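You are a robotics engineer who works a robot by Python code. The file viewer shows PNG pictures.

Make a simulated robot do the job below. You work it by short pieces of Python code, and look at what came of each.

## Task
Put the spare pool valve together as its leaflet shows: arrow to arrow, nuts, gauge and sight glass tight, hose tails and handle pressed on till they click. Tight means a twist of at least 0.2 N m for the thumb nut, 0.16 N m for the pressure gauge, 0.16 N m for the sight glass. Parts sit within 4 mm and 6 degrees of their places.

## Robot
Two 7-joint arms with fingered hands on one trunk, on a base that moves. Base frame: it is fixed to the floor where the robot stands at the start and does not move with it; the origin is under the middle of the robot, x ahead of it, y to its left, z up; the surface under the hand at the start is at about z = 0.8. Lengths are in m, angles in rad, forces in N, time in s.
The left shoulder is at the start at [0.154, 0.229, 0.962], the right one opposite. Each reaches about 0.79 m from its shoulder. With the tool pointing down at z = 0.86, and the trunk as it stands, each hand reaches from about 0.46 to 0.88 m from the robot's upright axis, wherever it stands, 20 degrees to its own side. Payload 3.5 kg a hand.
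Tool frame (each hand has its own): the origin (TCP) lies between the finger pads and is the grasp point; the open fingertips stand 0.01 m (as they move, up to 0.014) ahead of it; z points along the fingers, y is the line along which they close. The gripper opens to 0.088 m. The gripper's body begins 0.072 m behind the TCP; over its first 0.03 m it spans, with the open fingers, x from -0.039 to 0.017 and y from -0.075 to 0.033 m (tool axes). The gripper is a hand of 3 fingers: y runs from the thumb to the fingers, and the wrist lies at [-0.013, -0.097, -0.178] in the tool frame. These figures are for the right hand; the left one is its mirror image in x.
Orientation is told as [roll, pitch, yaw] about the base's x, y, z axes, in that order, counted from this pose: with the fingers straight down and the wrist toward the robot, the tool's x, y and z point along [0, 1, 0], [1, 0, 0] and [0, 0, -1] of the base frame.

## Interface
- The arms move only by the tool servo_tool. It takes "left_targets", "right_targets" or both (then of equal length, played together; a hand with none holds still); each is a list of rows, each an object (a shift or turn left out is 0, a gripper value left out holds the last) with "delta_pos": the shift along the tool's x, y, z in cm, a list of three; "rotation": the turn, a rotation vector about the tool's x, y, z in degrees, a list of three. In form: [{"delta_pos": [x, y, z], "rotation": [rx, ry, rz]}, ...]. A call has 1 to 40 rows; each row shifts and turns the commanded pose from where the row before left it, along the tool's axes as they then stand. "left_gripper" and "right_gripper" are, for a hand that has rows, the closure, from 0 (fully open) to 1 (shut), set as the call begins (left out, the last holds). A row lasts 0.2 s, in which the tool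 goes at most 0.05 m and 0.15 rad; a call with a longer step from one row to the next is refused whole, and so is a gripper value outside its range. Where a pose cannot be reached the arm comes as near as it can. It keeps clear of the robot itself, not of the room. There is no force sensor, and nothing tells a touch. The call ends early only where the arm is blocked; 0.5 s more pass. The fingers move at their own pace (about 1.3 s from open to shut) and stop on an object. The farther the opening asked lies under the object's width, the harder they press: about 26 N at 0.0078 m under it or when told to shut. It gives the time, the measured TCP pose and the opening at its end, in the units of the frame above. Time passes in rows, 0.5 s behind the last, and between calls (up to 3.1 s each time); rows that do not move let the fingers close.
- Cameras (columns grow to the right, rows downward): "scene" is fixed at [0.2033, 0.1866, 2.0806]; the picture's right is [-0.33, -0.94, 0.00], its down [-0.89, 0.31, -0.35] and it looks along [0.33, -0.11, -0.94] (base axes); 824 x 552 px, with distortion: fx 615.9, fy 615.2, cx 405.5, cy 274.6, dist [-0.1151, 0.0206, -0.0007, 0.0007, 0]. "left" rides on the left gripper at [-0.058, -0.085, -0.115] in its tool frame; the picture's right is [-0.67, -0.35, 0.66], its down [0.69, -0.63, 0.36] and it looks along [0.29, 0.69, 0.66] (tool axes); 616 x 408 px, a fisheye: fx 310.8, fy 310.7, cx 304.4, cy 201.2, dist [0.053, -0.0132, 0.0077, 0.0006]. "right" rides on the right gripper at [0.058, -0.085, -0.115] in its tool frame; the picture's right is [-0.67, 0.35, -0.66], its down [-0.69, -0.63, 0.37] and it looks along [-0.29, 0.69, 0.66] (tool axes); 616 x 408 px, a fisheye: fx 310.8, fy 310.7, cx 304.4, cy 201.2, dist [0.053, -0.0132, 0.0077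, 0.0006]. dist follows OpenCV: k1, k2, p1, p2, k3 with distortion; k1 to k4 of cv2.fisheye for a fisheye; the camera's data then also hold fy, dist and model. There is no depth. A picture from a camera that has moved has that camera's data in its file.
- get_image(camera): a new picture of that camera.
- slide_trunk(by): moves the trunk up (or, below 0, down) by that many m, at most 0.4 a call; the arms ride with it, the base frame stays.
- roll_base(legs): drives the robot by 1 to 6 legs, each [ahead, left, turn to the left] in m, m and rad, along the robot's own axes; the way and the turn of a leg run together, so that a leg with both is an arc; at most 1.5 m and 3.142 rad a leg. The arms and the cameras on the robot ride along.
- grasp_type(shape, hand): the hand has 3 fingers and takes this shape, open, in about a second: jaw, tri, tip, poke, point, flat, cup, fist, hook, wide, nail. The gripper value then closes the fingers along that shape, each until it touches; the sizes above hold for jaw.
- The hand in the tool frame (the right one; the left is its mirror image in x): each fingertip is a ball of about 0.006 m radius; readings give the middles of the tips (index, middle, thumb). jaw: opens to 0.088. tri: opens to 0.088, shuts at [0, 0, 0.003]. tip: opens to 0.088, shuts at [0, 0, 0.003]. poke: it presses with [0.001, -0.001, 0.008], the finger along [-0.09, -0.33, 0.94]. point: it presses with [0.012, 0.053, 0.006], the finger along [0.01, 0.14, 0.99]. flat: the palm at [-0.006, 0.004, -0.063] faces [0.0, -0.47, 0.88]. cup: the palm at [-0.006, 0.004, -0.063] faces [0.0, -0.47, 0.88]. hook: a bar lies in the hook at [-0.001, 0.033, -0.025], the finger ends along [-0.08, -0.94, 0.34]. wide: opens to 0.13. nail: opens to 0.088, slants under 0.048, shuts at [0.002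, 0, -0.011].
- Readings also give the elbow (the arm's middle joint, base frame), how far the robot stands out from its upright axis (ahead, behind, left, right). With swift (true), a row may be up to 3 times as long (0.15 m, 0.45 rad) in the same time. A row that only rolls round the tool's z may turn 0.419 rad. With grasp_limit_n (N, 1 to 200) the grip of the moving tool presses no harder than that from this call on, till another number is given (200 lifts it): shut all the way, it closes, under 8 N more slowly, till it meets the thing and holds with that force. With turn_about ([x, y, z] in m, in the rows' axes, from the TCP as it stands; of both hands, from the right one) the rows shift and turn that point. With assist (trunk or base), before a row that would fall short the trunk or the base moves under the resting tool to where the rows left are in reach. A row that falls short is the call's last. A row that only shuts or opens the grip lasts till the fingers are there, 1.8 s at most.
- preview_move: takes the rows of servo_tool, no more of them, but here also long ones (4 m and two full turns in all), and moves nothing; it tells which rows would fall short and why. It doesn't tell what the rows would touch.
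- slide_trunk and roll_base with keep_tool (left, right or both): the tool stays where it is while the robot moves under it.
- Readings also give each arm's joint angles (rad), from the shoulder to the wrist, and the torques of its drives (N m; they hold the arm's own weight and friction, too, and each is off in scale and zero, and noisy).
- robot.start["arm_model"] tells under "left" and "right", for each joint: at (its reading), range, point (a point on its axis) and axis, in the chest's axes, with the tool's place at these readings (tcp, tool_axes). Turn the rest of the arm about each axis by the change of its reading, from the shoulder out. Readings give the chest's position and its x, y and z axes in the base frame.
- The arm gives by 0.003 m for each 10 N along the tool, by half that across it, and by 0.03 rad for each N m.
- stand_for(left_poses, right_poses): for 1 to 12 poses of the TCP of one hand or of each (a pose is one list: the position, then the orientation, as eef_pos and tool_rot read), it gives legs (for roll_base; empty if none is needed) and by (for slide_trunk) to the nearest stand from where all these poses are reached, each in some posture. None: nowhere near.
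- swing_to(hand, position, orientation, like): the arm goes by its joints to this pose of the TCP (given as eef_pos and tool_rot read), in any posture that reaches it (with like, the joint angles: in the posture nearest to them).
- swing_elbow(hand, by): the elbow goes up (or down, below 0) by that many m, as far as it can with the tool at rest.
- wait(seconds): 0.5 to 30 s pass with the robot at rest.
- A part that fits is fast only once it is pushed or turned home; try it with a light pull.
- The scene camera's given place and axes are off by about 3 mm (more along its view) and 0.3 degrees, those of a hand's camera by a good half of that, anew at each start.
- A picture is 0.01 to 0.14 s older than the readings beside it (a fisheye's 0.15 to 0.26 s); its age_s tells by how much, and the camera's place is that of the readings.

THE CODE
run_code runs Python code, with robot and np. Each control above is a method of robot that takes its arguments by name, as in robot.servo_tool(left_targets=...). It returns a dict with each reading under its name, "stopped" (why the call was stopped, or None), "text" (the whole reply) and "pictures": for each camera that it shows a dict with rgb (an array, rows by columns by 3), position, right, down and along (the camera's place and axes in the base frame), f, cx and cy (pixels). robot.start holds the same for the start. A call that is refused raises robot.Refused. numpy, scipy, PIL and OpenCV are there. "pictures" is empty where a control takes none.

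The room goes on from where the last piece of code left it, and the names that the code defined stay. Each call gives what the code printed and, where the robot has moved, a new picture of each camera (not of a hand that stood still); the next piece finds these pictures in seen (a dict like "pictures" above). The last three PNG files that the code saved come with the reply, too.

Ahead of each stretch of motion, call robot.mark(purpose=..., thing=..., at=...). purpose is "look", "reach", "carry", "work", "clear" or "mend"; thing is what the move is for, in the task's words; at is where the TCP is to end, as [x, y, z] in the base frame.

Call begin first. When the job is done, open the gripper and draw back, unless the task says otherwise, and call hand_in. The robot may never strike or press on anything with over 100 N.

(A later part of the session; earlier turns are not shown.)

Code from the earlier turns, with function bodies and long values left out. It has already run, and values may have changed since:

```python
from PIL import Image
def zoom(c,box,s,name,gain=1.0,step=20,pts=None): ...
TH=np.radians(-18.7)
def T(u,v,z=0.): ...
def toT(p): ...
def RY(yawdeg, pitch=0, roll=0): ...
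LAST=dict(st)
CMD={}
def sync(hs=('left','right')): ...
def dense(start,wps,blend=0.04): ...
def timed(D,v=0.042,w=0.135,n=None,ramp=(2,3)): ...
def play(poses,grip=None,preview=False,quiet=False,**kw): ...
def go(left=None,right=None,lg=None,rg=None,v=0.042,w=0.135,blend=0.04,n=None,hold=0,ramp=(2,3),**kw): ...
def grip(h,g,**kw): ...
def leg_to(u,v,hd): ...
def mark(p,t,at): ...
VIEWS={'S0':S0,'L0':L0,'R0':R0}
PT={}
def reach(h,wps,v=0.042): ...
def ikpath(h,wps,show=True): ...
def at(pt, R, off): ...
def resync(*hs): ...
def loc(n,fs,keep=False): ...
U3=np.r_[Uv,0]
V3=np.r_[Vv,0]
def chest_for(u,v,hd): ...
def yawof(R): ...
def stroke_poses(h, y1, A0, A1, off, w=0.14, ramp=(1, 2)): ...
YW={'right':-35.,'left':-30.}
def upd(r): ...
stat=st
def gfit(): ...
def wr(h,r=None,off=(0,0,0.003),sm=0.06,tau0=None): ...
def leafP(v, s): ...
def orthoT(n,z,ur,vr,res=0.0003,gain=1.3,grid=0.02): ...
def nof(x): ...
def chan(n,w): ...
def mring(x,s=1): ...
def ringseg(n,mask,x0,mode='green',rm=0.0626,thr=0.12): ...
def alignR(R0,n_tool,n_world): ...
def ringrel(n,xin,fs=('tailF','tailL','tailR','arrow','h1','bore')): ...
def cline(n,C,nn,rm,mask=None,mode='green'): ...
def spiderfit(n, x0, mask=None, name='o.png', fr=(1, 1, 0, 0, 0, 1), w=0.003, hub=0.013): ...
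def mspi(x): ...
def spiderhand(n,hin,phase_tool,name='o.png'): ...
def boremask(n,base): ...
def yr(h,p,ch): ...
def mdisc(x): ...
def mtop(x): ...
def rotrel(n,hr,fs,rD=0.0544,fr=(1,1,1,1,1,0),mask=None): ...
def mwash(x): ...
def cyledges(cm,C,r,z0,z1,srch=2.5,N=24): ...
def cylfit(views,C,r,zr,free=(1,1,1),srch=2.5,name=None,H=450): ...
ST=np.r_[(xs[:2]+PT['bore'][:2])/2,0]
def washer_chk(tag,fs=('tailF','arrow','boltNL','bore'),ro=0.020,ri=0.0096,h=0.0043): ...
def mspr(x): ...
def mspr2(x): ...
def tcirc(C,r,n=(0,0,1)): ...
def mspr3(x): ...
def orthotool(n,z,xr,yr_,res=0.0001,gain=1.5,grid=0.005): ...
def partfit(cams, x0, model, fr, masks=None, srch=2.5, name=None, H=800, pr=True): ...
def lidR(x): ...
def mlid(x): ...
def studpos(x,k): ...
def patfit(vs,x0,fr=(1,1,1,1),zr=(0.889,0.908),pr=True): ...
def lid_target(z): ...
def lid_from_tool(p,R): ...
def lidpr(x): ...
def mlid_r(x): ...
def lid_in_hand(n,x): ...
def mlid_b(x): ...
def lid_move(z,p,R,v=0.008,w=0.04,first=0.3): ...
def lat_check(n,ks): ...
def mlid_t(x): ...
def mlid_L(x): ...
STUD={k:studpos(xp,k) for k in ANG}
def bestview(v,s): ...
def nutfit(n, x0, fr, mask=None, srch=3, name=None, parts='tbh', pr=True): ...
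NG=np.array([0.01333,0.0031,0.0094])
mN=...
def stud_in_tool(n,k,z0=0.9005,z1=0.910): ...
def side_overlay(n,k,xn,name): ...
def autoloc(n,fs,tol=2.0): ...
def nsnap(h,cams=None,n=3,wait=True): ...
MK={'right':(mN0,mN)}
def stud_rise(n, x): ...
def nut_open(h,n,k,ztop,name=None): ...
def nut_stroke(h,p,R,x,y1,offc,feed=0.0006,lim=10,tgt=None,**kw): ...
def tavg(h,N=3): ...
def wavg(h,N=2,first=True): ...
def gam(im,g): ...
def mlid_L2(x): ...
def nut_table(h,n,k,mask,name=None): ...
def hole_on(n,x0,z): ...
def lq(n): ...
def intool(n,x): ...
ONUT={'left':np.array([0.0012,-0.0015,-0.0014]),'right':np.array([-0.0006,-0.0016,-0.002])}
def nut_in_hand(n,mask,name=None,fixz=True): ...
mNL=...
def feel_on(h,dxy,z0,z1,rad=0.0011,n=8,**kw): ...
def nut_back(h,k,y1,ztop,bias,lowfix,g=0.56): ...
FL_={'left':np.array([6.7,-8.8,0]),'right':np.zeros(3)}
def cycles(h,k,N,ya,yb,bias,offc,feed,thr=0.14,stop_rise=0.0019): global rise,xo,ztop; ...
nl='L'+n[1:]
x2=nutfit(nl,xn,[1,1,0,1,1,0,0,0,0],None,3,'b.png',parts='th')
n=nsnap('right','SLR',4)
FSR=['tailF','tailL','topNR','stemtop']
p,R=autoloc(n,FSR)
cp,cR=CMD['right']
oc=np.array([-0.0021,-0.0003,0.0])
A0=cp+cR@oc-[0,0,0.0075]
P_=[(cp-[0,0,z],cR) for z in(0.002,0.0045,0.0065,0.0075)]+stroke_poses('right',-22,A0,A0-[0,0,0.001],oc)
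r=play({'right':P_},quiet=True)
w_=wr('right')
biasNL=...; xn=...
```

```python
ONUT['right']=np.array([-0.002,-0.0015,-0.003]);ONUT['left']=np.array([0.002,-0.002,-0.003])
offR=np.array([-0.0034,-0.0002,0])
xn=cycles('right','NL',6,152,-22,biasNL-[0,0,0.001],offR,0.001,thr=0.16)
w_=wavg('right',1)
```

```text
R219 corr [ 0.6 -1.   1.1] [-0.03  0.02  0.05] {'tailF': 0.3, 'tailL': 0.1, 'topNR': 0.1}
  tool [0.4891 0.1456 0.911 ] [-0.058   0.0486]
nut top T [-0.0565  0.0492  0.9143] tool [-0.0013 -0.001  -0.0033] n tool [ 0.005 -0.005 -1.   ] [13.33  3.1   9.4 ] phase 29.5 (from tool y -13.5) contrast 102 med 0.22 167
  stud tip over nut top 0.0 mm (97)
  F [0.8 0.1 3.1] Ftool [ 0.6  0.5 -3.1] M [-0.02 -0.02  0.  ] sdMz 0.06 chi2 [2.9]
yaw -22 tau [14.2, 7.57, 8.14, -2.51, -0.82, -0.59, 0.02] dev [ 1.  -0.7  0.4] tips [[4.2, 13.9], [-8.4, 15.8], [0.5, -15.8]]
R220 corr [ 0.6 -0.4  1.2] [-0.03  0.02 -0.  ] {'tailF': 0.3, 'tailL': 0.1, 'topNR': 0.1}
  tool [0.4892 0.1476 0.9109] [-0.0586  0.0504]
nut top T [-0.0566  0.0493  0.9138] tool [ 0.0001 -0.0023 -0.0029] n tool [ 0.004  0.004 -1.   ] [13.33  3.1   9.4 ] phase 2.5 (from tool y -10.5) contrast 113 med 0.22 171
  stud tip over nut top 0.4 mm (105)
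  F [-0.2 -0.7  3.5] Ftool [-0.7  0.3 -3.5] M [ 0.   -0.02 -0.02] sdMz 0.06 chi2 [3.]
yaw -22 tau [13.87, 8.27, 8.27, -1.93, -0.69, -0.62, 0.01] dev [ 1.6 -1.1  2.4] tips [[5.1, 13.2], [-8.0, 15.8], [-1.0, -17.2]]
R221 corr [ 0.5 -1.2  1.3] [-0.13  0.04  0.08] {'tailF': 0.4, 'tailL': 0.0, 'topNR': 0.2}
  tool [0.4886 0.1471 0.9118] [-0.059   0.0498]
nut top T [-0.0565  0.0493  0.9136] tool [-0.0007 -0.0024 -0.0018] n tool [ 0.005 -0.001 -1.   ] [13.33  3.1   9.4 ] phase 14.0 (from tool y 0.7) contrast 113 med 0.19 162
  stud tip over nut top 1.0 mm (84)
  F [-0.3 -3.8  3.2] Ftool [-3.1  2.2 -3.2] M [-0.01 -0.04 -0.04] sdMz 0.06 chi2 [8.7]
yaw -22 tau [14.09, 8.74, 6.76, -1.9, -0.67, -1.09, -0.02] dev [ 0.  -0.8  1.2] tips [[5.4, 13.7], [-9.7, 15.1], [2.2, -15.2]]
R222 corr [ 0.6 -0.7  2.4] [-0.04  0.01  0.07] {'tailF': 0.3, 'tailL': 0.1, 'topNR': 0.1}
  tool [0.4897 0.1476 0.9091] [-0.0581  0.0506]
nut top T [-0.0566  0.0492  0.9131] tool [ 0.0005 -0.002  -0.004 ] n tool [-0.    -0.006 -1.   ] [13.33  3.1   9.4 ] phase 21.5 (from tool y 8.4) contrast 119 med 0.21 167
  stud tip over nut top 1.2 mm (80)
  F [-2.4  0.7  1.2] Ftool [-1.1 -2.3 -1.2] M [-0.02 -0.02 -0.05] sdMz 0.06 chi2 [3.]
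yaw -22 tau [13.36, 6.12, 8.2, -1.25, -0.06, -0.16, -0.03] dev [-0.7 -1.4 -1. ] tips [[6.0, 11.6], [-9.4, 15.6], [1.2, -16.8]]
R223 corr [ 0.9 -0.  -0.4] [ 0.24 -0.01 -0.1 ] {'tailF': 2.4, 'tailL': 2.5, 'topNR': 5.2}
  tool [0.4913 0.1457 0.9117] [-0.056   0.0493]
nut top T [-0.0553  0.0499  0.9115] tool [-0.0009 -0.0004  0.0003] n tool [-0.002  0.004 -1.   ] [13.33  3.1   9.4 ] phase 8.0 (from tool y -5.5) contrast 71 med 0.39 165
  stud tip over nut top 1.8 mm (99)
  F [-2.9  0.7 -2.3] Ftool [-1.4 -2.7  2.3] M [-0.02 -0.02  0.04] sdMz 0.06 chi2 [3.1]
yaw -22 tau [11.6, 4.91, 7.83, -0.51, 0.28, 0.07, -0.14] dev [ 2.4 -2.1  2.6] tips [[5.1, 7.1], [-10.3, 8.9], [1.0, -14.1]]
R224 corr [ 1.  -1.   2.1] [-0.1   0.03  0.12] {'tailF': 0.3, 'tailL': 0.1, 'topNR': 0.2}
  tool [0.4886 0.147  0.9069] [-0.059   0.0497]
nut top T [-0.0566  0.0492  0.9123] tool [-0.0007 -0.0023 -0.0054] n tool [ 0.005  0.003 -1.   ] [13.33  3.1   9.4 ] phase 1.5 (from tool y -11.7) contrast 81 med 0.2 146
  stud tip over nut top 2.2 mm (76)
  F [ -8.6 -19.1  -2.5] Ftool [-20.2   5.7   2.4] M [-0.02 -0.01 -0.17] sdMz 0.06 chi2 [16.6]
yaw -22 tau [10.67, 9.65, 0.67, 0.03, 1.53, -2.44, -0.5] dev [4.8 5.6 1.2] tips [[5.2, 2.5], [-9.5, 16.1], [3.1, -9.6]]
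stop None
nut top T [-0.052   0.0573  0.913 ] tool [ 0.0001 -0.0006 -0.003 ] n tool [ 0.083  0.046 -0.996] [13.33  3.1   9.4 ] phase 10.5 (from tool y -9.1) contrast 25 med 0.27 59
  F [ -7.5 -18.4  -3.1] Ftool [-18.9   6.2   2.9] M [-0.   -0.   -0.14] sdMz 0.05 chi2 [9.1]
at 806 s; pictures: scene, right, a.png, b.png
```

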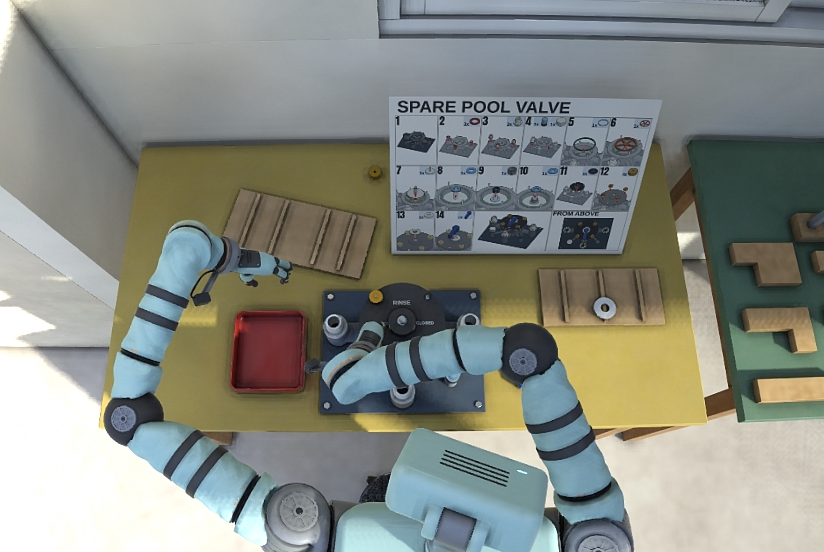

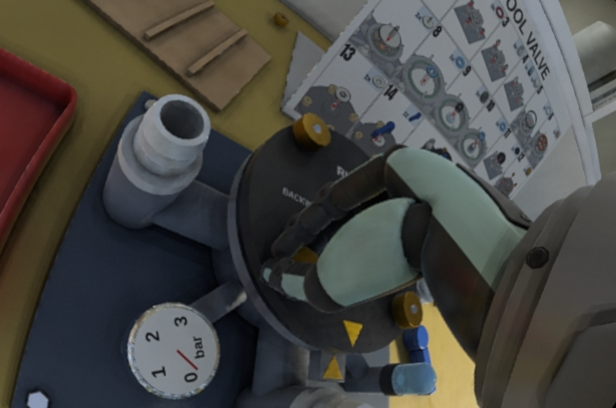

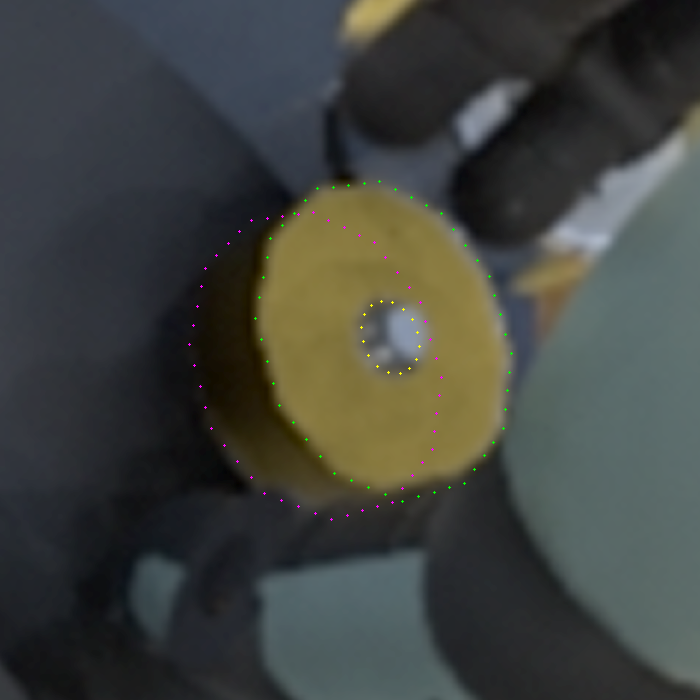

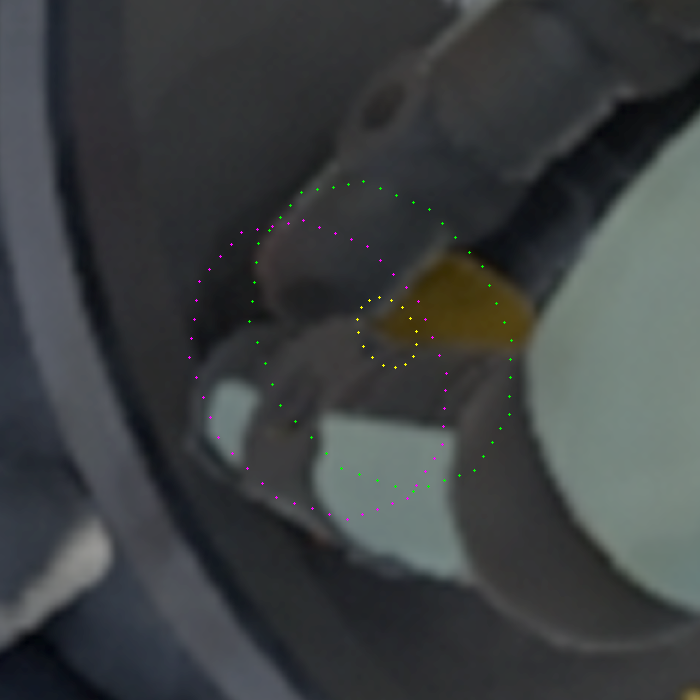

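```python
mark('clear','thumb nut',CMD['right'][0])
r=grip('right',0.50,quiet=True)
n=nsnap('right','SLR',3);wr('right')
FS=['tailF','tailL','boltNL','topFL','arrow']
p,R,xo=nut_open('right',n,'NL',0.9124,'a.png')
WW=T(0.044,-0.4425,0.819);HH=T(-0.04,-0.235,0.815)
for u_,v_,hd in((-0.4924,-0.066,-20),(-0.4924,-0.066,-28),(-0.46,-0.066,-15),(-0.46,-0.03,-20),(-0.46,0.05,-25)):
    ch=chest_for(u_,v_,hd);print((u_,v_,hd))
    print('   L nutD',yr('left',np.r_[PT['nutD'][:2],0.814],ch),'up',yr('left',np.r_[PT['nutD'][:2],0.86],ch),'FR',yr('left',STUD['FR']+[0,0,0.912],ch),'FL',yr('left',STUD['FL']+[0,0,0.912],ch))
    print('   R',{k:yr('right',STUD[k]+[0,0,0.912],ch) for k in('NL','NR','FL')},'washer',yr('right',WW,ch),'handle',yr('right',HH,ch),'stem',yr('right',ST+[0,0,0.93],ch))
print([ (k,LAST[k]) for k in LAST if 'stands' in k or 'chest' in k])
```

```text
tips [[0.0048, 0.0274, 0.0027], [-0.0089, 0.0276, 0.0039], [0.0001, -0.029, 0.002]]
  F [ 0.1 -0.4 -0.3] Ftool [-0.2  0.3  0.3] M [ 0.01 -0.02 -0.02] sdMz 0.06 chi2 [3.6]
R226 corr [-1.1  0.3  0.1] [0.03 0.2  0.23] {'tailL': 0.2, 'boltNL': 0.5, 'topFL': 0.4, 'arrow': 0.7}
  tool [0.4957 0.1465 0.9085] [-0.0521  0.0515]
nut top T [-0.0562  0.0494  0.9126] tool [-0.0035 -0.003  -0.004 ] n tool [-0.     0.006 -1.   ] [13.33  3.1   9.4 ] phase 0.5 (from tool y 11.1) contrast 77 med 0.21 125
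  stud tip over nut top -2.0 mm (30)
(-0.4924, -0.066, -20)
   L nutD None up None FR ((-135, 45), 2.1) FL ((-120, 30), 2.13)
   R {'NL': ((-45, 135), 1.44), 'NR': ((-60, 150), 1.8), 'FL': ((-15, 75), 0.89)} washer ((-90, 90), 1.57) handle ((-45, 150), 2.03) stem ((-60, 120), 1.42)
(-0.4924, -0.066, -28)
   L nutD ((0, 15), 0.29) up ((-15, 15), 0.46) FR ((-135, 15), 2.21) FL ((-120, -45), 2.22)
   R {'NL': ((-15, 105), 1.29), 'NR': ((-75, 135), 1.67), 'FL': ((15, 45), 0.7)} washer ((-105, 60), 1.38) handle ((-90, 150), 1.88) stem ((-30, 105), 1.25)
(-0.46, -0.066, -15)
   L nutD None up None FR ((-150, 15), 2.15) FL ((-135, 30), 2.2)
   R {'NL': ((-60, 165), 1.64), 'NR': ((-60, 150), 2.0), 'FL': ((-30, 105), 1.23)} washer ((-75, 135), 1.82) handle ((-30, 165), 2.24) stem ((-60, 150), 1.65)
(-0.46, -0.03, -20)
   L nutD ((-15, 0), 0.39) up ((-15, 15), 0.51) FR ((-150, 15), 2.18) FL ((-135, 15), 2.26)
   R {'NL': ((-60, 165), 1.7), 'NR': ((-60, 150), 2.02), 'FL': ((-45, 105), 1.27)} washer ((-90, 105), 1.66) handle ((-30, 150), 2.18) stem ((-60, 150), 1.68)
(-0.46, 0.05, -25)
   L nutD ((-15, 0), 0.45) up ((-30, 15), 0.31) FR ((-150, 45), 2.12) FL ((-150, 15), 2.29)
   R {'NL': ((-60, 150), 1.87), 'NR': ((-75, 135), 2.1), 'FL': ((-60, 105), 1.43)} washer ((-120, 60), 1.35) handle ((-45, 135), 2.08) stem ((-75, 135), 1.8)
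[('stands out', [0.586, 0.252, 0.563, 0.306]), ('chest position', [0.081, 0.1615, 1.0682]), ('chest axes', [[0.9024, -0.3564, -0.242], [0.3668, 0.9303, -0.0023], [0.226, -0.0867, 0.9703]])]
at 809 s; pictures: scene, right, a.png
```

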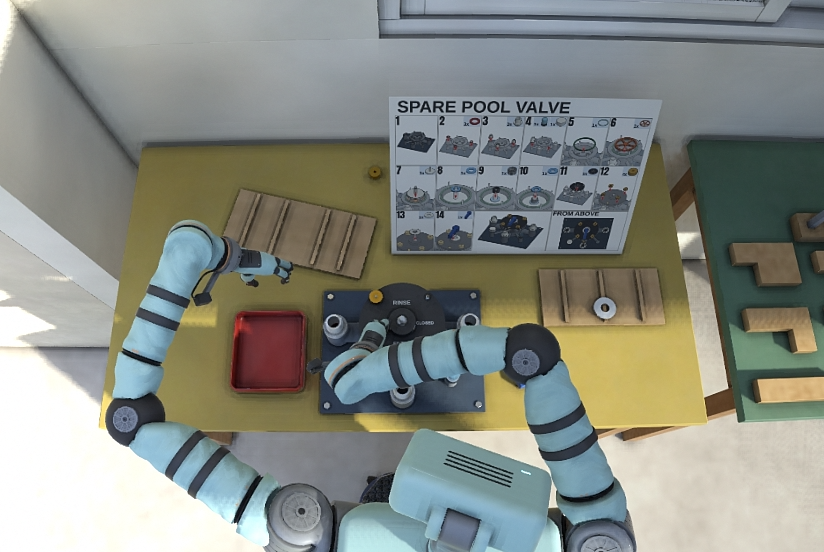

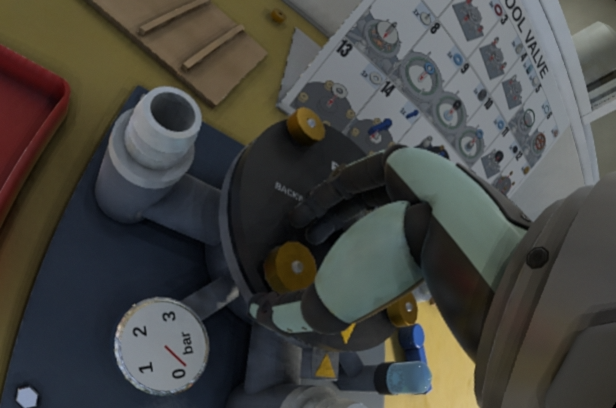

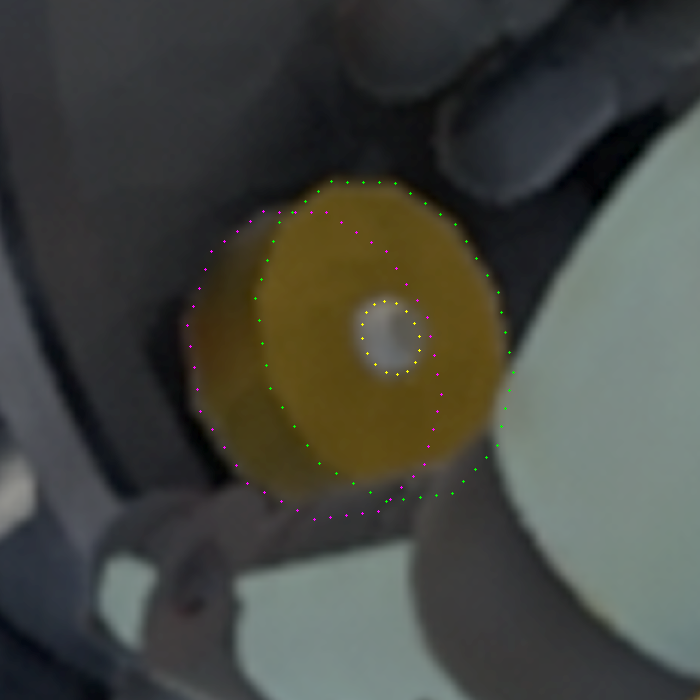

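```python
for u_,v_,hd in((-0.457,0.05,-36),(-0.457,0.10,-34),(-0.457,0.10,-40),(-0.457,0.14,-38)):
    ch=chest_for(u_,v_,hd);print((u_,v_,hd))
    print('   L nutD',yr('left',np.r_[PT['nutD'][:2],0.814],ch),'up',yr('left',np.r_[PT['nutD'][:2],0.86],ch),'FR',yr('left',STUD['FR']+[0,0,0.912],ch),'FL',yr('left',STUD['FL']+[0,0,0.912],ch))
    print('   R',{k:yr('right',STUD[k]+[0,0,0.912],ch) for k in('NL','NR','FL','FR')},'washer',yr('right',WW,ch),'handle',yr('right',HH,ch),'stem',yr('right',ST+[0,0,0.93],ch))
print(leafP(0,0),toT(leafP(0.018,0)),toT(leafP(0.018,0.36)))
Image.fromarray(orthoT('S226',0.802,(0.05,0.50),(-0.1,0.40),0.0006)).save('a.png')
zoom(VIEWS['R226'],(200,0,400,130),5,'b.png',1.5)
```

```text
(-0.457, 0.05, -36)
   L nutD ((-45, 45), 0.86) up ((-60, 45), 0.33) FR ((-150, 0), 2.31) FL ((-135, -60), 2.42)
   R {'NL': ((-60, 135), 1.72), 'NR': ((-75, 135), 1.93), 'FL': ((-30, 75), 1.2), 'FR': ((-75, 90), 1.44)} washer ((-90, 30), 1.07) handle ((-60, 135), 1.89) stem ((-75, 120), 1.61)
(-0.457, 0.1, -34)
   L nutD ((-45, 30), 0.7) up ((-45, 30), 0.76) FR ((-165, 45), 2.17) FL ((-150, -45), 2.36)
   R {'NL': ((-75, 135), 1.87), 'NR': ((-90, 120), 2.03), 'FL': ((-60, 90), 1.38), 'FR': ((-90, 105), 1.54)} washer ((-90, 15), 0.91) handle ((-105, 135), 1.89) stem ((-75, 135), 1.73)
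(-0.457, 0.1, -40)
   L nutD ((-60, 45), 0.37) up ((-60, 45), 0.49) FR ((-165, 0), 2.26) FL ((-150, -60), 2.43)
   R {'NL': ((-75, 135), 1.77), 'NR': ((-90, 120), 1.92), 'FL': ((-45, 75), 1.24), 'FR': ((-75, 90), 1.4)} washer ((-75, 0), 0.62) handle ((-75, 120), 1.77) stem ((-90, 120), 1.62)
(-0.457, 0.14, -38)
   L nutD ((-45, 30), 0.74) up ((-45, 30), 0.8) FR ((-165, 0), 2.13) FL ((-150, 0), 2.36)
   R {'NL': ((-75, 135), 1.88), 'NR': ((-90, 120), 1.98), 'FL': ((-60, 90), 1.37), 'FR': ((-90, 90), 1.48)} washer ((0, 0), 0.19) handle ((-75, 120), 1.75) stem ((-90, 120), 1.71)
[0.7028 0.022  0.818 ] [0.184 0.018 0.818] [0.3623 0.018  1.1308]
at 809 s; pictures: a.png, b.png
```

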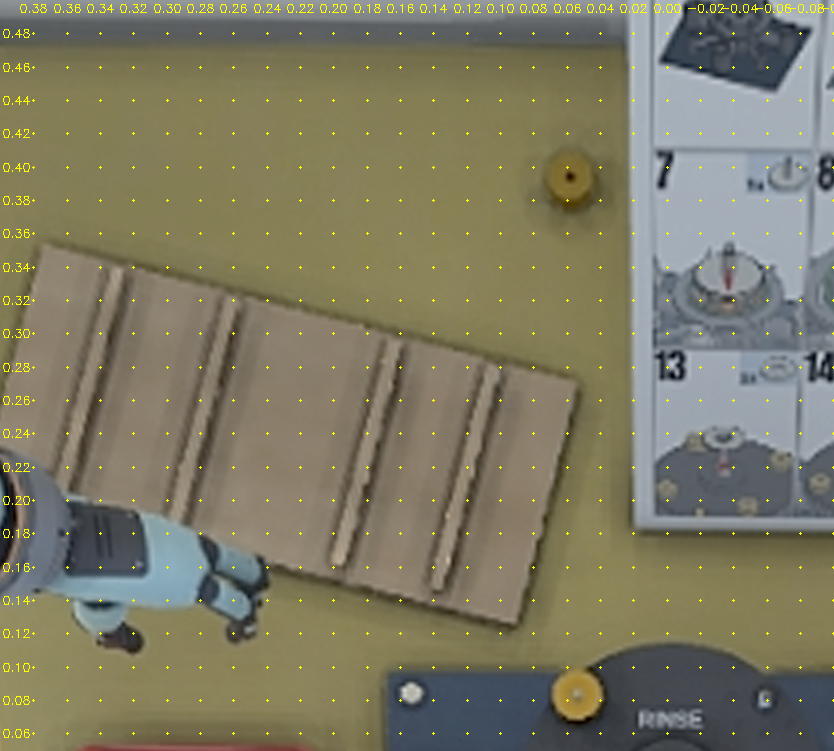

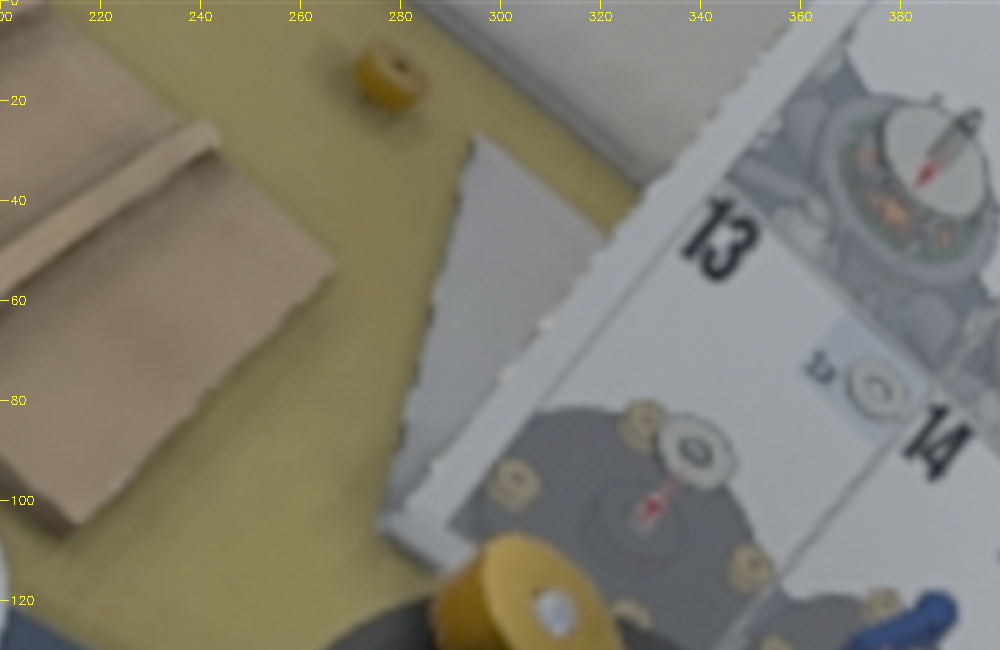

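```python
resync('right');cp,cR=CMD['right']
wR=[(cp+[0,0,0.06],None),(T(-0.03,-0.20,0.985),RY(70))]
reach('right',wR)
mark('clear','thumb nut',wR[-1][0])
r=go(right=wR,blend=0.03,quiet=True)
print(r['stopped'])
leg_=leg_to(-0.457,0.09,-34);print(leg_)
mark('reach','thumb nut',np.r_[PT['nutD'][:2],0.84])
r=upd(robot.roll_base(legs=[leg_]));sync();print(r['stopped'],LAST['robot x, y, heading'])
x_,y_,a_=LAST['robot x, y, heading'];print(toT(np.r_[x_,y_,0]),np.degrees(a_-TH))
for h in('left','right'):YW[h]=yawof(CMD[h][1]);print(h,toT(CMD[h][0]),YW[h],LAST[h+'_joint angles'])
n=nsnap('left','SLR',3)
```

```text
every row is in reach
None
[-0.015570640391666859, 0.16097734761497312, -0.5467885158010117]
None [0.1221, 0.3077, -0.902]
[-0.4576  0.0844  0.    ] -32.98079312080026
left [0.1756 0.0762 0.9774] -110.44468702248753 [1.41, 1.51, -0.956, 1.457, 2.737, -1.653, -0.553]
right [-0.1288 -0.2642  0.9834] 39.38377640422272 [1.504, 1.225, -0.867, 2.032, 2.189, -1.354, 0.276]
at 815 s; pictures: scene, right, left
```

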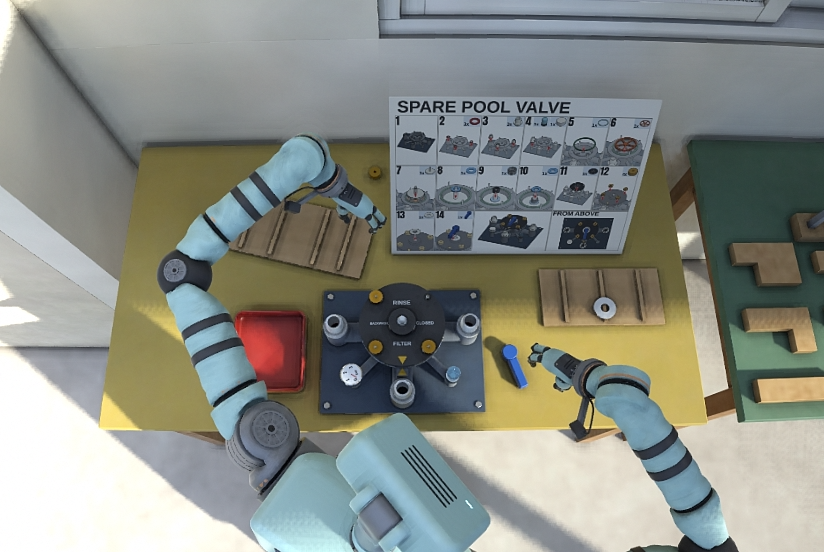

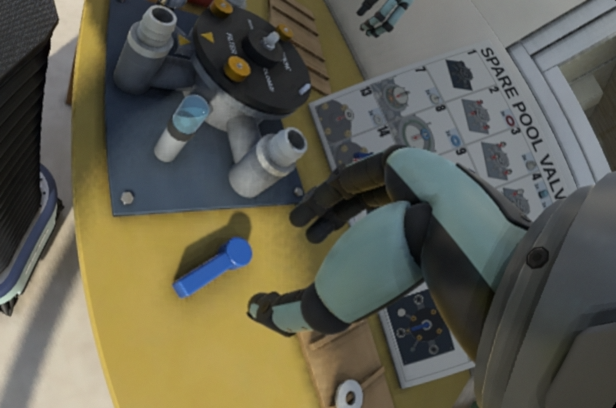

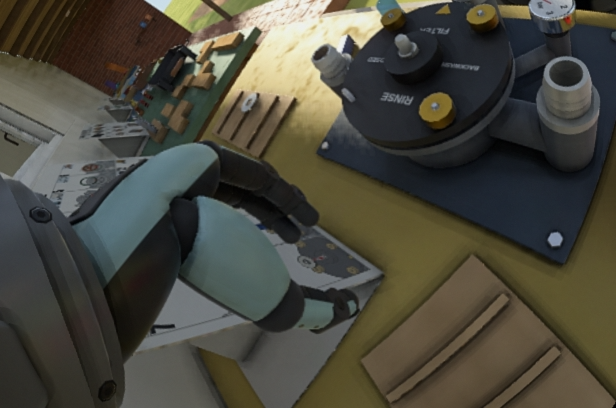

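```python
t=n[1:]
loc('L'+t,['tailL','tailR','boltFL','boltFR','leafBL']);loc('R'+t,['tailF','tailR','boltNR','boltFR','leafBL'])
def handpts(h):
    P=[(0.005,0.028,0.003,0.007),(-0.009,0.028,0.003,0.007),(0,-0.028,0.003,0.008),(0.01,0.048,-0.04,0.012),(-0.014,0.048,-0.04,0.012),(0.01,0.025,-0.085,0.014),(-0.028,0.025,-0.085,0.014),(0,-0.045,-0.04,0.016),
       (-0.028,-0.06,-0.09,0.018),(0.005,-0.06,-0.09,0.018),(0.058,-0.085,-0.115,0.028),(-0.013,-0.097,-0.178,0.055),(-0.012,-0.05,-0.13,0.045)]
    P=np.array(P)
    if h=='left':P[:,0]*=-1
    return P
def leaf_clear(h,poses):
    P=handpts(h);o=leafP(0,0);ev=leafP(1,0)-o;es=leafP(0,1)-o;best=(9,)
    for i,(p_,R_) in enumerate(poses):
        W=p_+P[:,:3]@R_.T;v=np.clip((W-o)@ev,-0.505,0.022);s=np.clip((W-o)@es,-0.02,0.37);d=np.linalg.norm(W-(o+v[:,None]*ev+s[:,None]*es),axis=1)-P[:,3]
        if d.min()<best[0]:best=(round(d.min(),3),i,int(d.argmin()))
    return best
resync('left')
for y in(-35,-42,-48):
    phD=at(np.r_[PT['nutD'][:2],0.840],RY(y),[0.0012,-0.001,0])+[0,0,0.003]
    wL=[(T(0.24,0.16,0.945),RY(-68)),(T(0.365,0.105,0.875),RY(y)),(phD,RY(y))]
    full=wL+[(phD-[0,0,0.028],RY(y))]
    print(y,leaf_clear('left',timed(dense(CMD['left'],full,0.03),0.01,0.1)),end=' ');reach('left',full)
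ikpath('left',full)
```

```text
L227 corr [-0.7 -1.6 -1.4] [ 0.05  0.08 -0.01] {'tailL': 0.3, 'tailR': 0.2, 'boltFL': 0.2, 'boltFR': 0.3, 'leafBL': 0.9}
  tool [0.7209 0.097  0.9739] [0.1771 0.0768]
R227 corr [-0.2 -1.9 -0.5] [-0.07  0.09  0.01] {'tailF': 0.2, 'tailR': 0.4, 'boltNR': 0.2, 'boltFR': 0.4, 'leafBL': 2.7}
  tool [ 0.3243 -0.1268  0.9845] [-0.1269 -0.2623]
-35 (np.float64(0.015), 32, 10) every row is in reach
-42 (np.float64(0.026), 32, 10) every row is in reach
-48 (np.float64(0.037), 33, 10) every row is in reach
[0.24  0.16  0.945] e 0.0001 [ 1.24  1.72 -1.02  1.52  2.43 -1.13 -0.28] elb [-0.02  0.42  1.13]
[0.365 0.105 0.875] e 0.0000 [ 1.39  1.23 -1.11  0.86  2.13 -1.07 -0.12] elb [0.05 0.3  1.07]
[0.387 0.056 0.843] e 0.0002 [ 1.47  0.92 -1.09  0.41  2.14 -1.09 -0.3 ] elb [0.06 0.21 1.04]
[0.387 0.056 0.815] e 0.0002 [ 1.46  0.83 -1.06  0.24  2.16 -1.08 -0.43] elb [0.05 0.19 1.03]
at 815 s; pictures: scene
```

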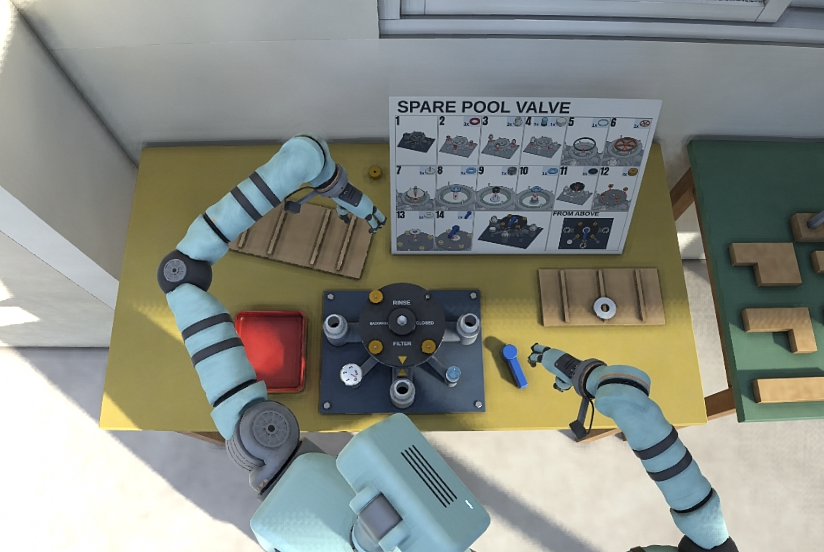

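```python
y=-40
phD=at(np.r_[PT['nutD'][:2],0.840],RY(y),[0.0012,-0.001,0])+[0,0,0.003]
wL=[(T(0.24,0.16,0.945),RY(-68)),(T(0.365,0.105,0.875),RY(y)),(phD,RY(y))]
mark('reach','thumb nut',phD)
r=go(left=wL,blend=0.03);YW['left']=y
n=nsnap('left','SL',4)
x=np.r_[PT['nutD'][:2],0.8147,0,0,NG,0];C,oD=hole_on(n,x,0.8147);print(toT(C),oD)
xD=nutfit(n,np.r_[C,0,0,NG,0],[1,1,1,0,0,0,0,0,1],MK['left'][0],2,'a.png')
```

```text
t 818.9 stopped None
left p [0.9116 0.009  0.8456] T [0.386  0.0546] rpyT [  0.3   0.2 -40. ] dev mm [-1.6 -0.9  2.6] deg [ 0.3  -0.16  0.03] w 0.0409
   q [ 1.445  1.047 -1.152  0.684  1.97  -0.998  0.031] elb [0.6592, 0.2946, 1.0546] tau [14.08, 7.47, 3.13, -1.42, 0.05, 0.46, 0.19]
[0.3869 0.0591 0.8147] [ 0.0011 -0.0008  0.0269]
nut top T [0.3877 0.0591 0.8136] tool [ 0.0016 -0.0002  0.0281] n tool [ 0.006 -0.001 -1.   ] [13.33  3.1   9.4 ] phase 12.5 (from tool y 11.3) contrast 59 med 0.3 215
at 819 s; pictures: scene, left, a.png
```

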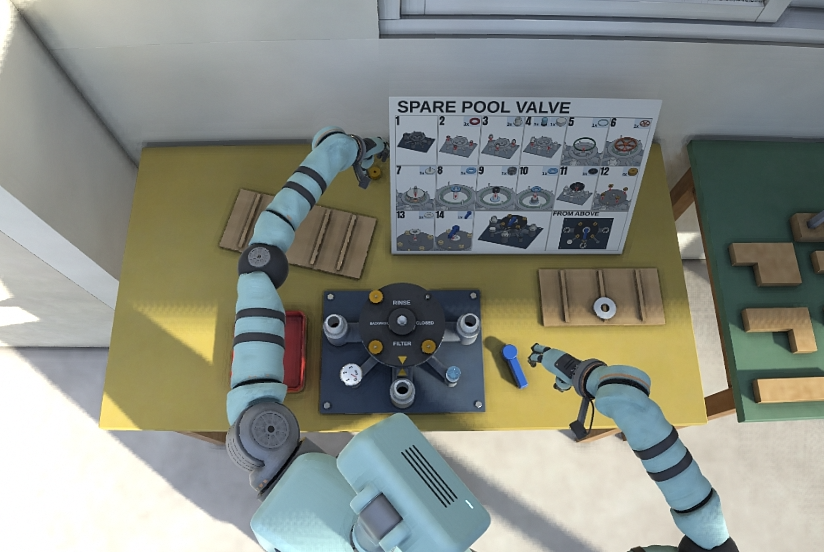

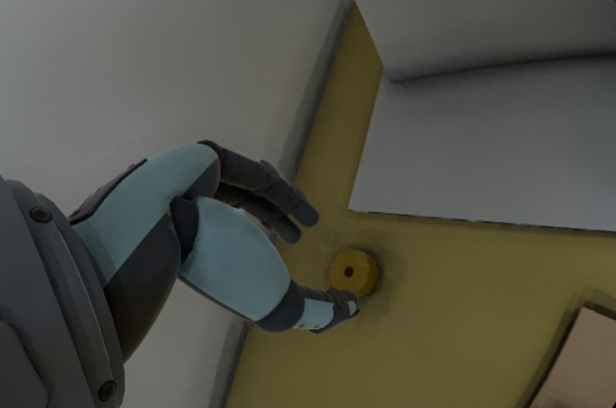

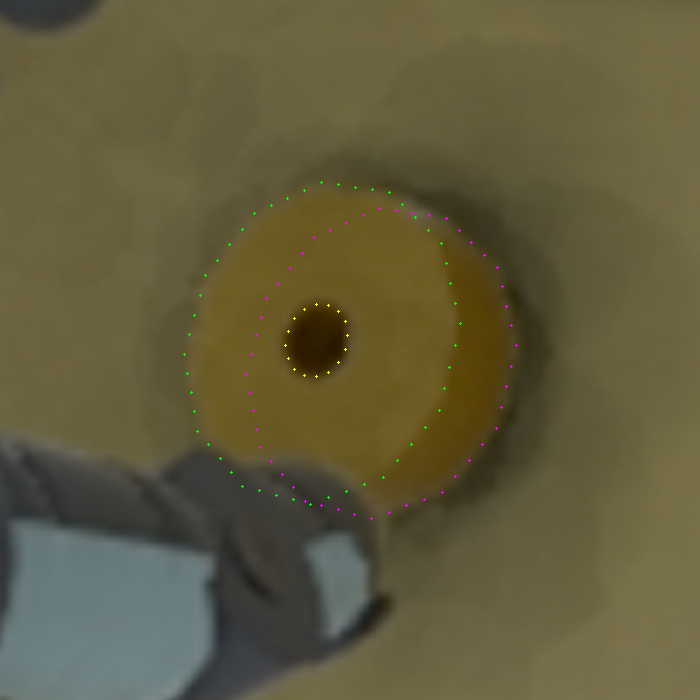

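```python
resync('left');cp,cR=CMD['left'];d=cR@np.array([0.0001,0.0004,0.0295])
mark('reach','thumb nut',cp+d)
r=go(left=[(cp+d,RY(-37))],v=0.012,quiet=True);YW['left']=-37;print(r['stopped'])
n=nsnap('left','L',4)
C,oD=hole_on(n,np.r_[C],0.8147);print(toT(C),oD)
xD=nutfit(n,np.r_[C,0,0,NG,0],[1,1,1,0,0,0,0,0,1],MK['left'][0],2,'a.png')
```

```text
None
[0.3879 0.0575 0.8147] [ 0.0014 -0.0009 -0.0047]
nut top T [0.3888 0.0574 0.8136] tool [ 0.0018 -0.0001 -0.0036] n tool [-0.003 -0.001 -1.   ] [13.33  3.1   9.4 ] phase 16.0 (from tool y 11.8) contrast 55 med 0.32 229
at 821 s; pictures: scene, left, a.png
```

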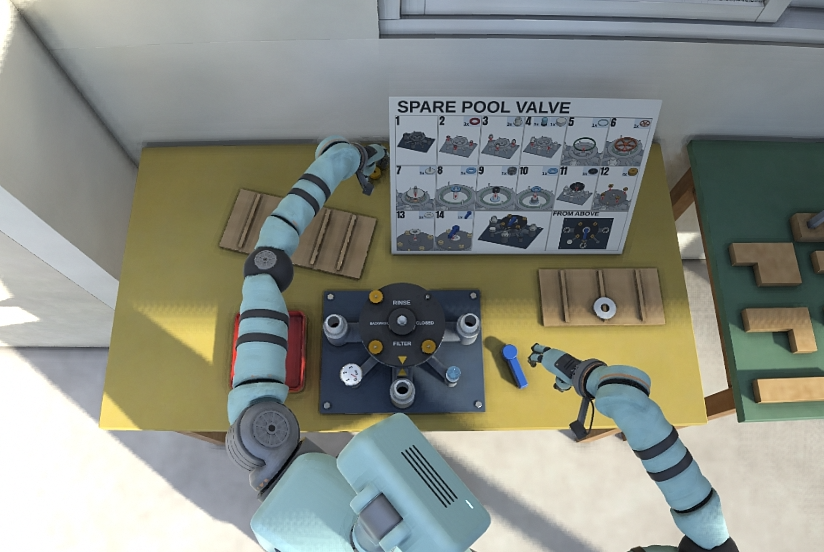

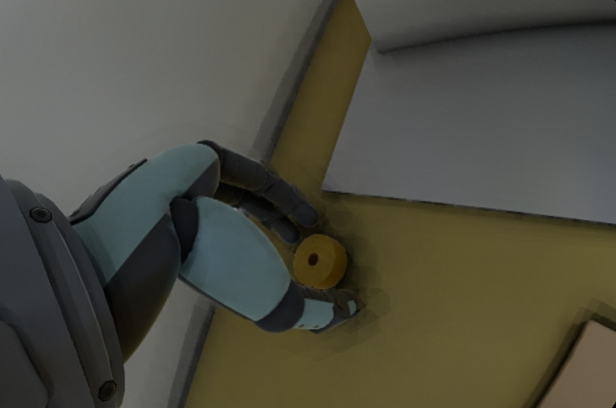

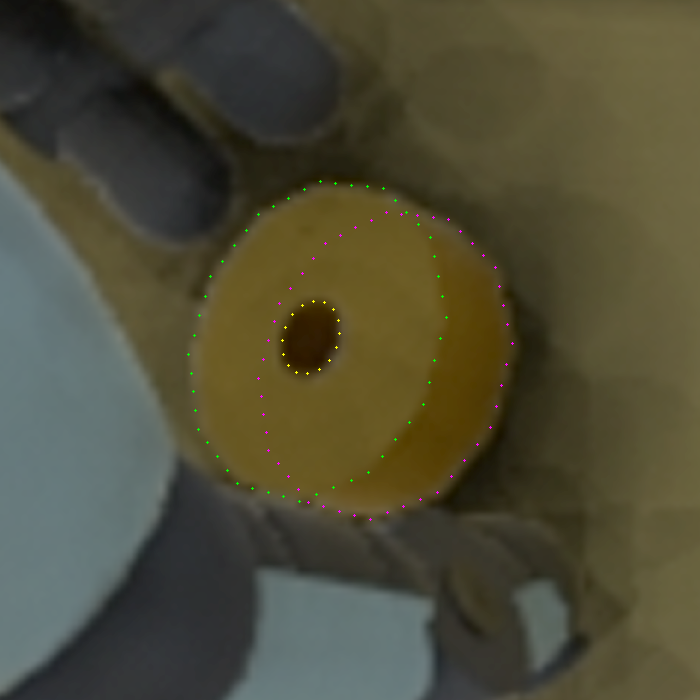

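```python
r=grip('left',1.0,grasp_limit_n=10,quiet=True)
n=nsnap('left','L',4);print(np.array(LAST['left_fingertips']).round(4).tolist())
ONUT['left']=np.array([0.0016,-0.001,-0.004])
xn=nut_in_hand(n,mNL,'a.png')
resync('left');cp,cR=CMD['left'];pF=STUD['FR']+[0,0,0.913]
for ya,yb in((45,-125),(30,-140),(20,-150),(10,-155)):
    ph=at(STUD['FR']+[0,0,0.938],RY(ya),ONUT['left'])+[0,0,0.003]
    wL=[(cp+[0,0,0.03],None),(T(0.35,0.115,0.885),RY(-45)),(T(0.20,0.13,0.95),RY(-40)),(T(0.075,0.02,0.97),RY(ya-10)),(ph+[0,0,0.018],RY(ya)),(ph,RY(ya))]
    print(ya,yb,leaf_clear('left',timed(dense(CMD['left'],wL,0.03),0.01,0.1)),leaf_clear('left',[(pF,RY(y_)) for y_ in range(yb,ya,5)]),end=' ');m_=(ya+yb)/2
    reach('left',wL+[(pF,RY(ya)),(pF,RY(m_)),(pF,RY(yb)),(pF,RY(m_)),(pF,RY(ya)),(pF,RY(m_)),(pF,RY(yb))])
```

```text
tips [[-0.0045, 0.0155, 0.0042], [0.0094, 0.0168, 0.0032], [-0.0006, -0.019, 0.0036]]
[[-0.0046, 0.0151, 0.0031], [0.0099, 0.0154, 0.0035], [-0.0007, -0.0164, 0.002]]
nut top T [0.3891 0.0583 0.814 ] tool [ 0.0027 -0.0005 -0.004 ] n tool [ 0.06  -0.022 -0.998] [13.33  3.1   9.4 ] phase 17.0 (from tool y 12.8) contrast 16 med 0.29 98
45 -125 (np.float64(0.018), 2, 10) (np.float64(0.131), 23, 4) every row is in reach
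30 -140 (np.float64(0.018), 2, 10) (np.float64(0.128), 0, 11) every row is in reach
20 -150 (np.float64(0.018), 2, 10) (np.float64(0.121), 0, 11) every row is in reach
10 -155 (np.float64(0.018), 2, 10) (np.float64(0.118), 0, 11) every row is in reach
at 823 s; pictures: scene, left, a.png
```

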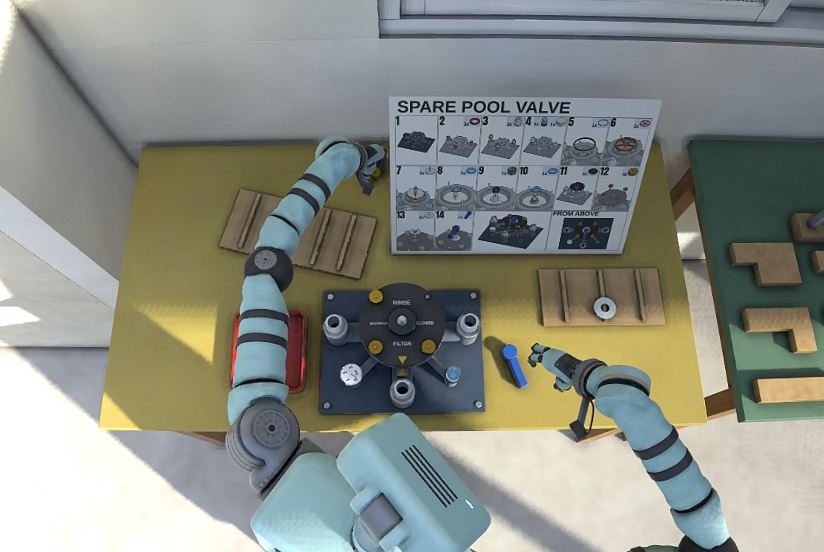

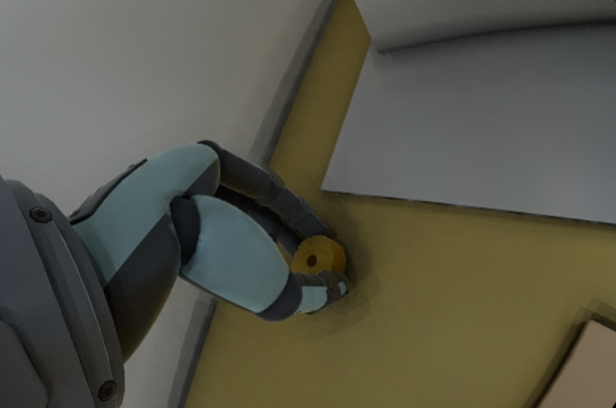

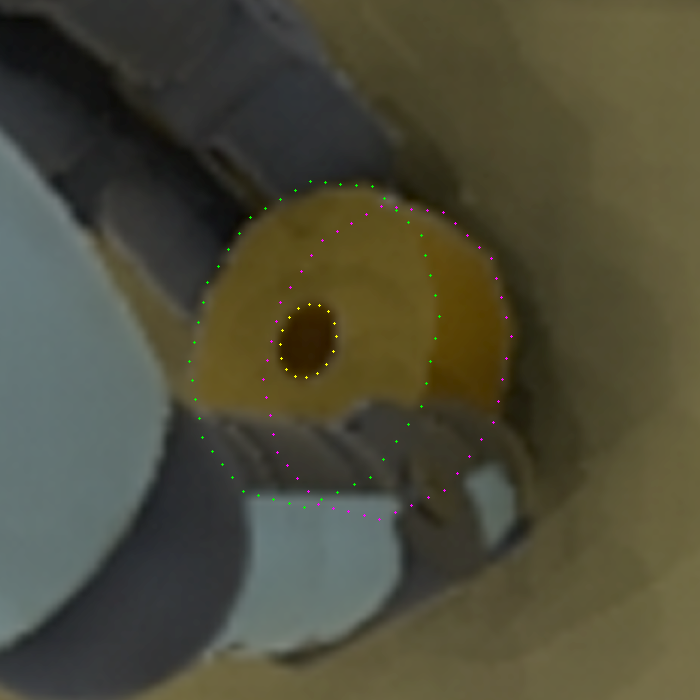

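```python
ONUT['left']=np.array([0.0026,-0.0005,-0.004]);ya=30
ph=at(STUD['FR']+[0,0,0.938],RY(ya),ONUT['left'])+[0,0,0.003]
wL=[(cp+[0,0,0.03],None),(T(0.35,0.115,0.885),RY(-45)),(T(0.20,0.13,0.95),RY(-40)),(T(0.075,0.02,0.97),RY(ya-10)),(ph+[0,0,0.018],RY(ya)),(ph,RY(ya))]
mark('carry','thumb nut',ph)
r=go(left=wL,blend=0.03);YW['left']=ya
n=nsnap('left','SLR',4)
zoom(VIEWS[n],(260,200,400,340),6,'a.png',1.3)
```

```text
t 828.3 stopped None
left p [0.5554 0.0125 0.9396] T [ 0.0474 -0.0563] rpyT [-0.3  0.1 30.2] dev mm [-0.9  0.9  2.6] deg [-0.3   0.06  0.22] w 0.0195
   q [ 2.477  0.838 -2.135  1.963  2.218 -1.712  3.009] elb [0.5558, 0.2307, 1.2743] tau [11.52, 2.94, 3.49, -3.72, -0.34, -0.1, 0.28]
at 829 s; pictures: scene, left, a.png
```

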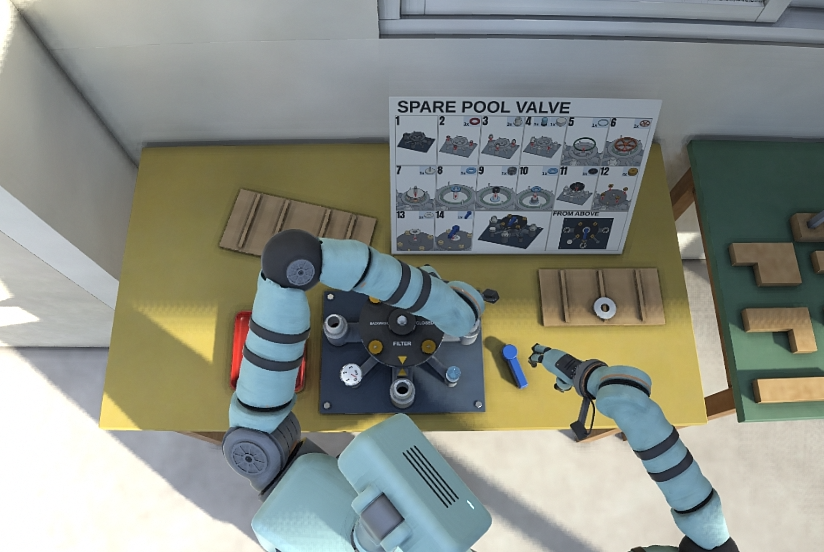

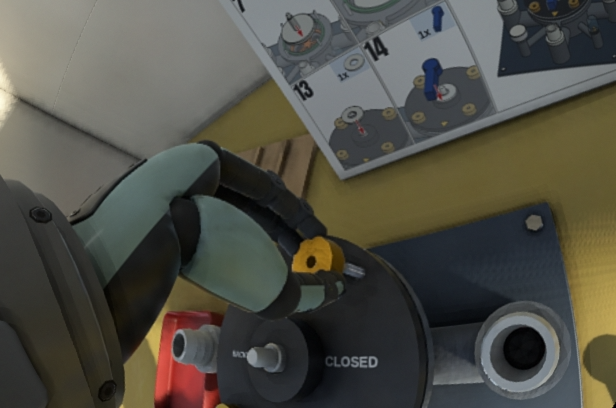

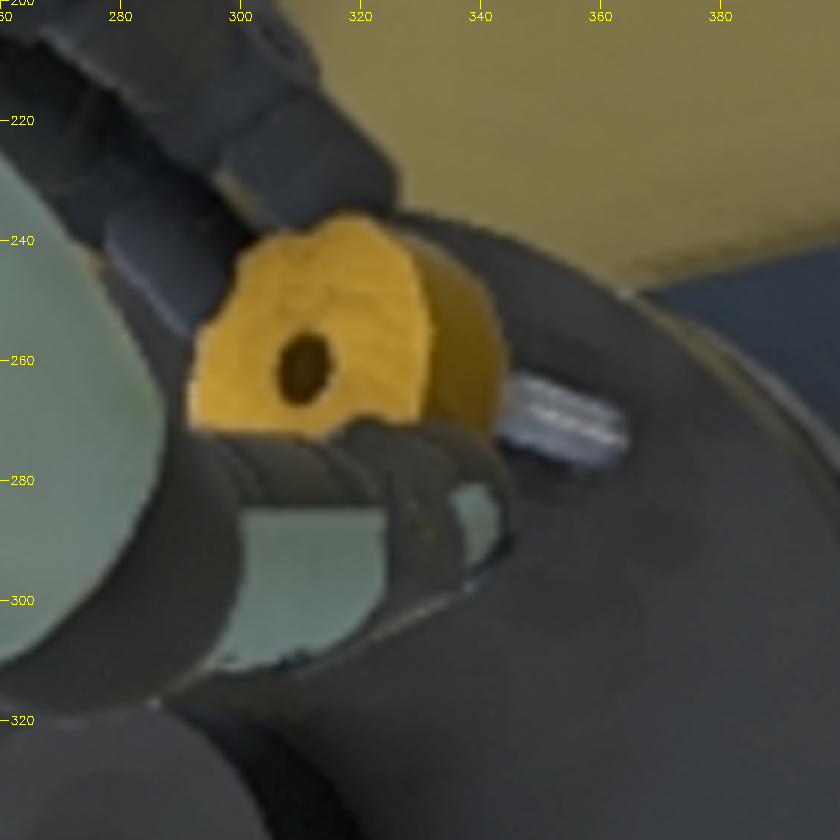

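```python
FS=['tailR','tailL','boltFR','leafBL'];n='L231'
p,R=autoloc(n,FS)
xn=nut_in_hand(n,mNL,'a.png')
S2=stud_in_tool(n,'FR')
print(intool(n,xn))
from PIL import Image
Image.fromarray(VIEWS[n]['rgb']).resize((1232,816)).save('b.png')
```

```text
L231 corr [ 0.1  0.5 -0.5] [-0.04  0.01  0.11] {'tailR': 0.1, 'tailL': 0.3, 'boltFR': 0.2, 'leafBL': 1.2}
  tool [0.5551 0.0146 0.9356] [ 0.0465 -0.0543]
nut top T [ 0.0443 -0.0517  0.9396] tool [ 0.0034 -0.0006 -0.004 ] n tool [ 0.065 -0.004 -0.998] [13.33  3.1   9.4 ] phase 28.0 (from tool y -13.4) contrast 40 med 0.19 108
stud edges [ 3.49 -2.77] stud top in tool (map) [-0.0006  0.      0.0196] seen [-0.0003 -0.0002  0.0196]
[ 0.0034 -0.0006 -0.004 ]
at 829 s; pictures: a.png, b.png
```

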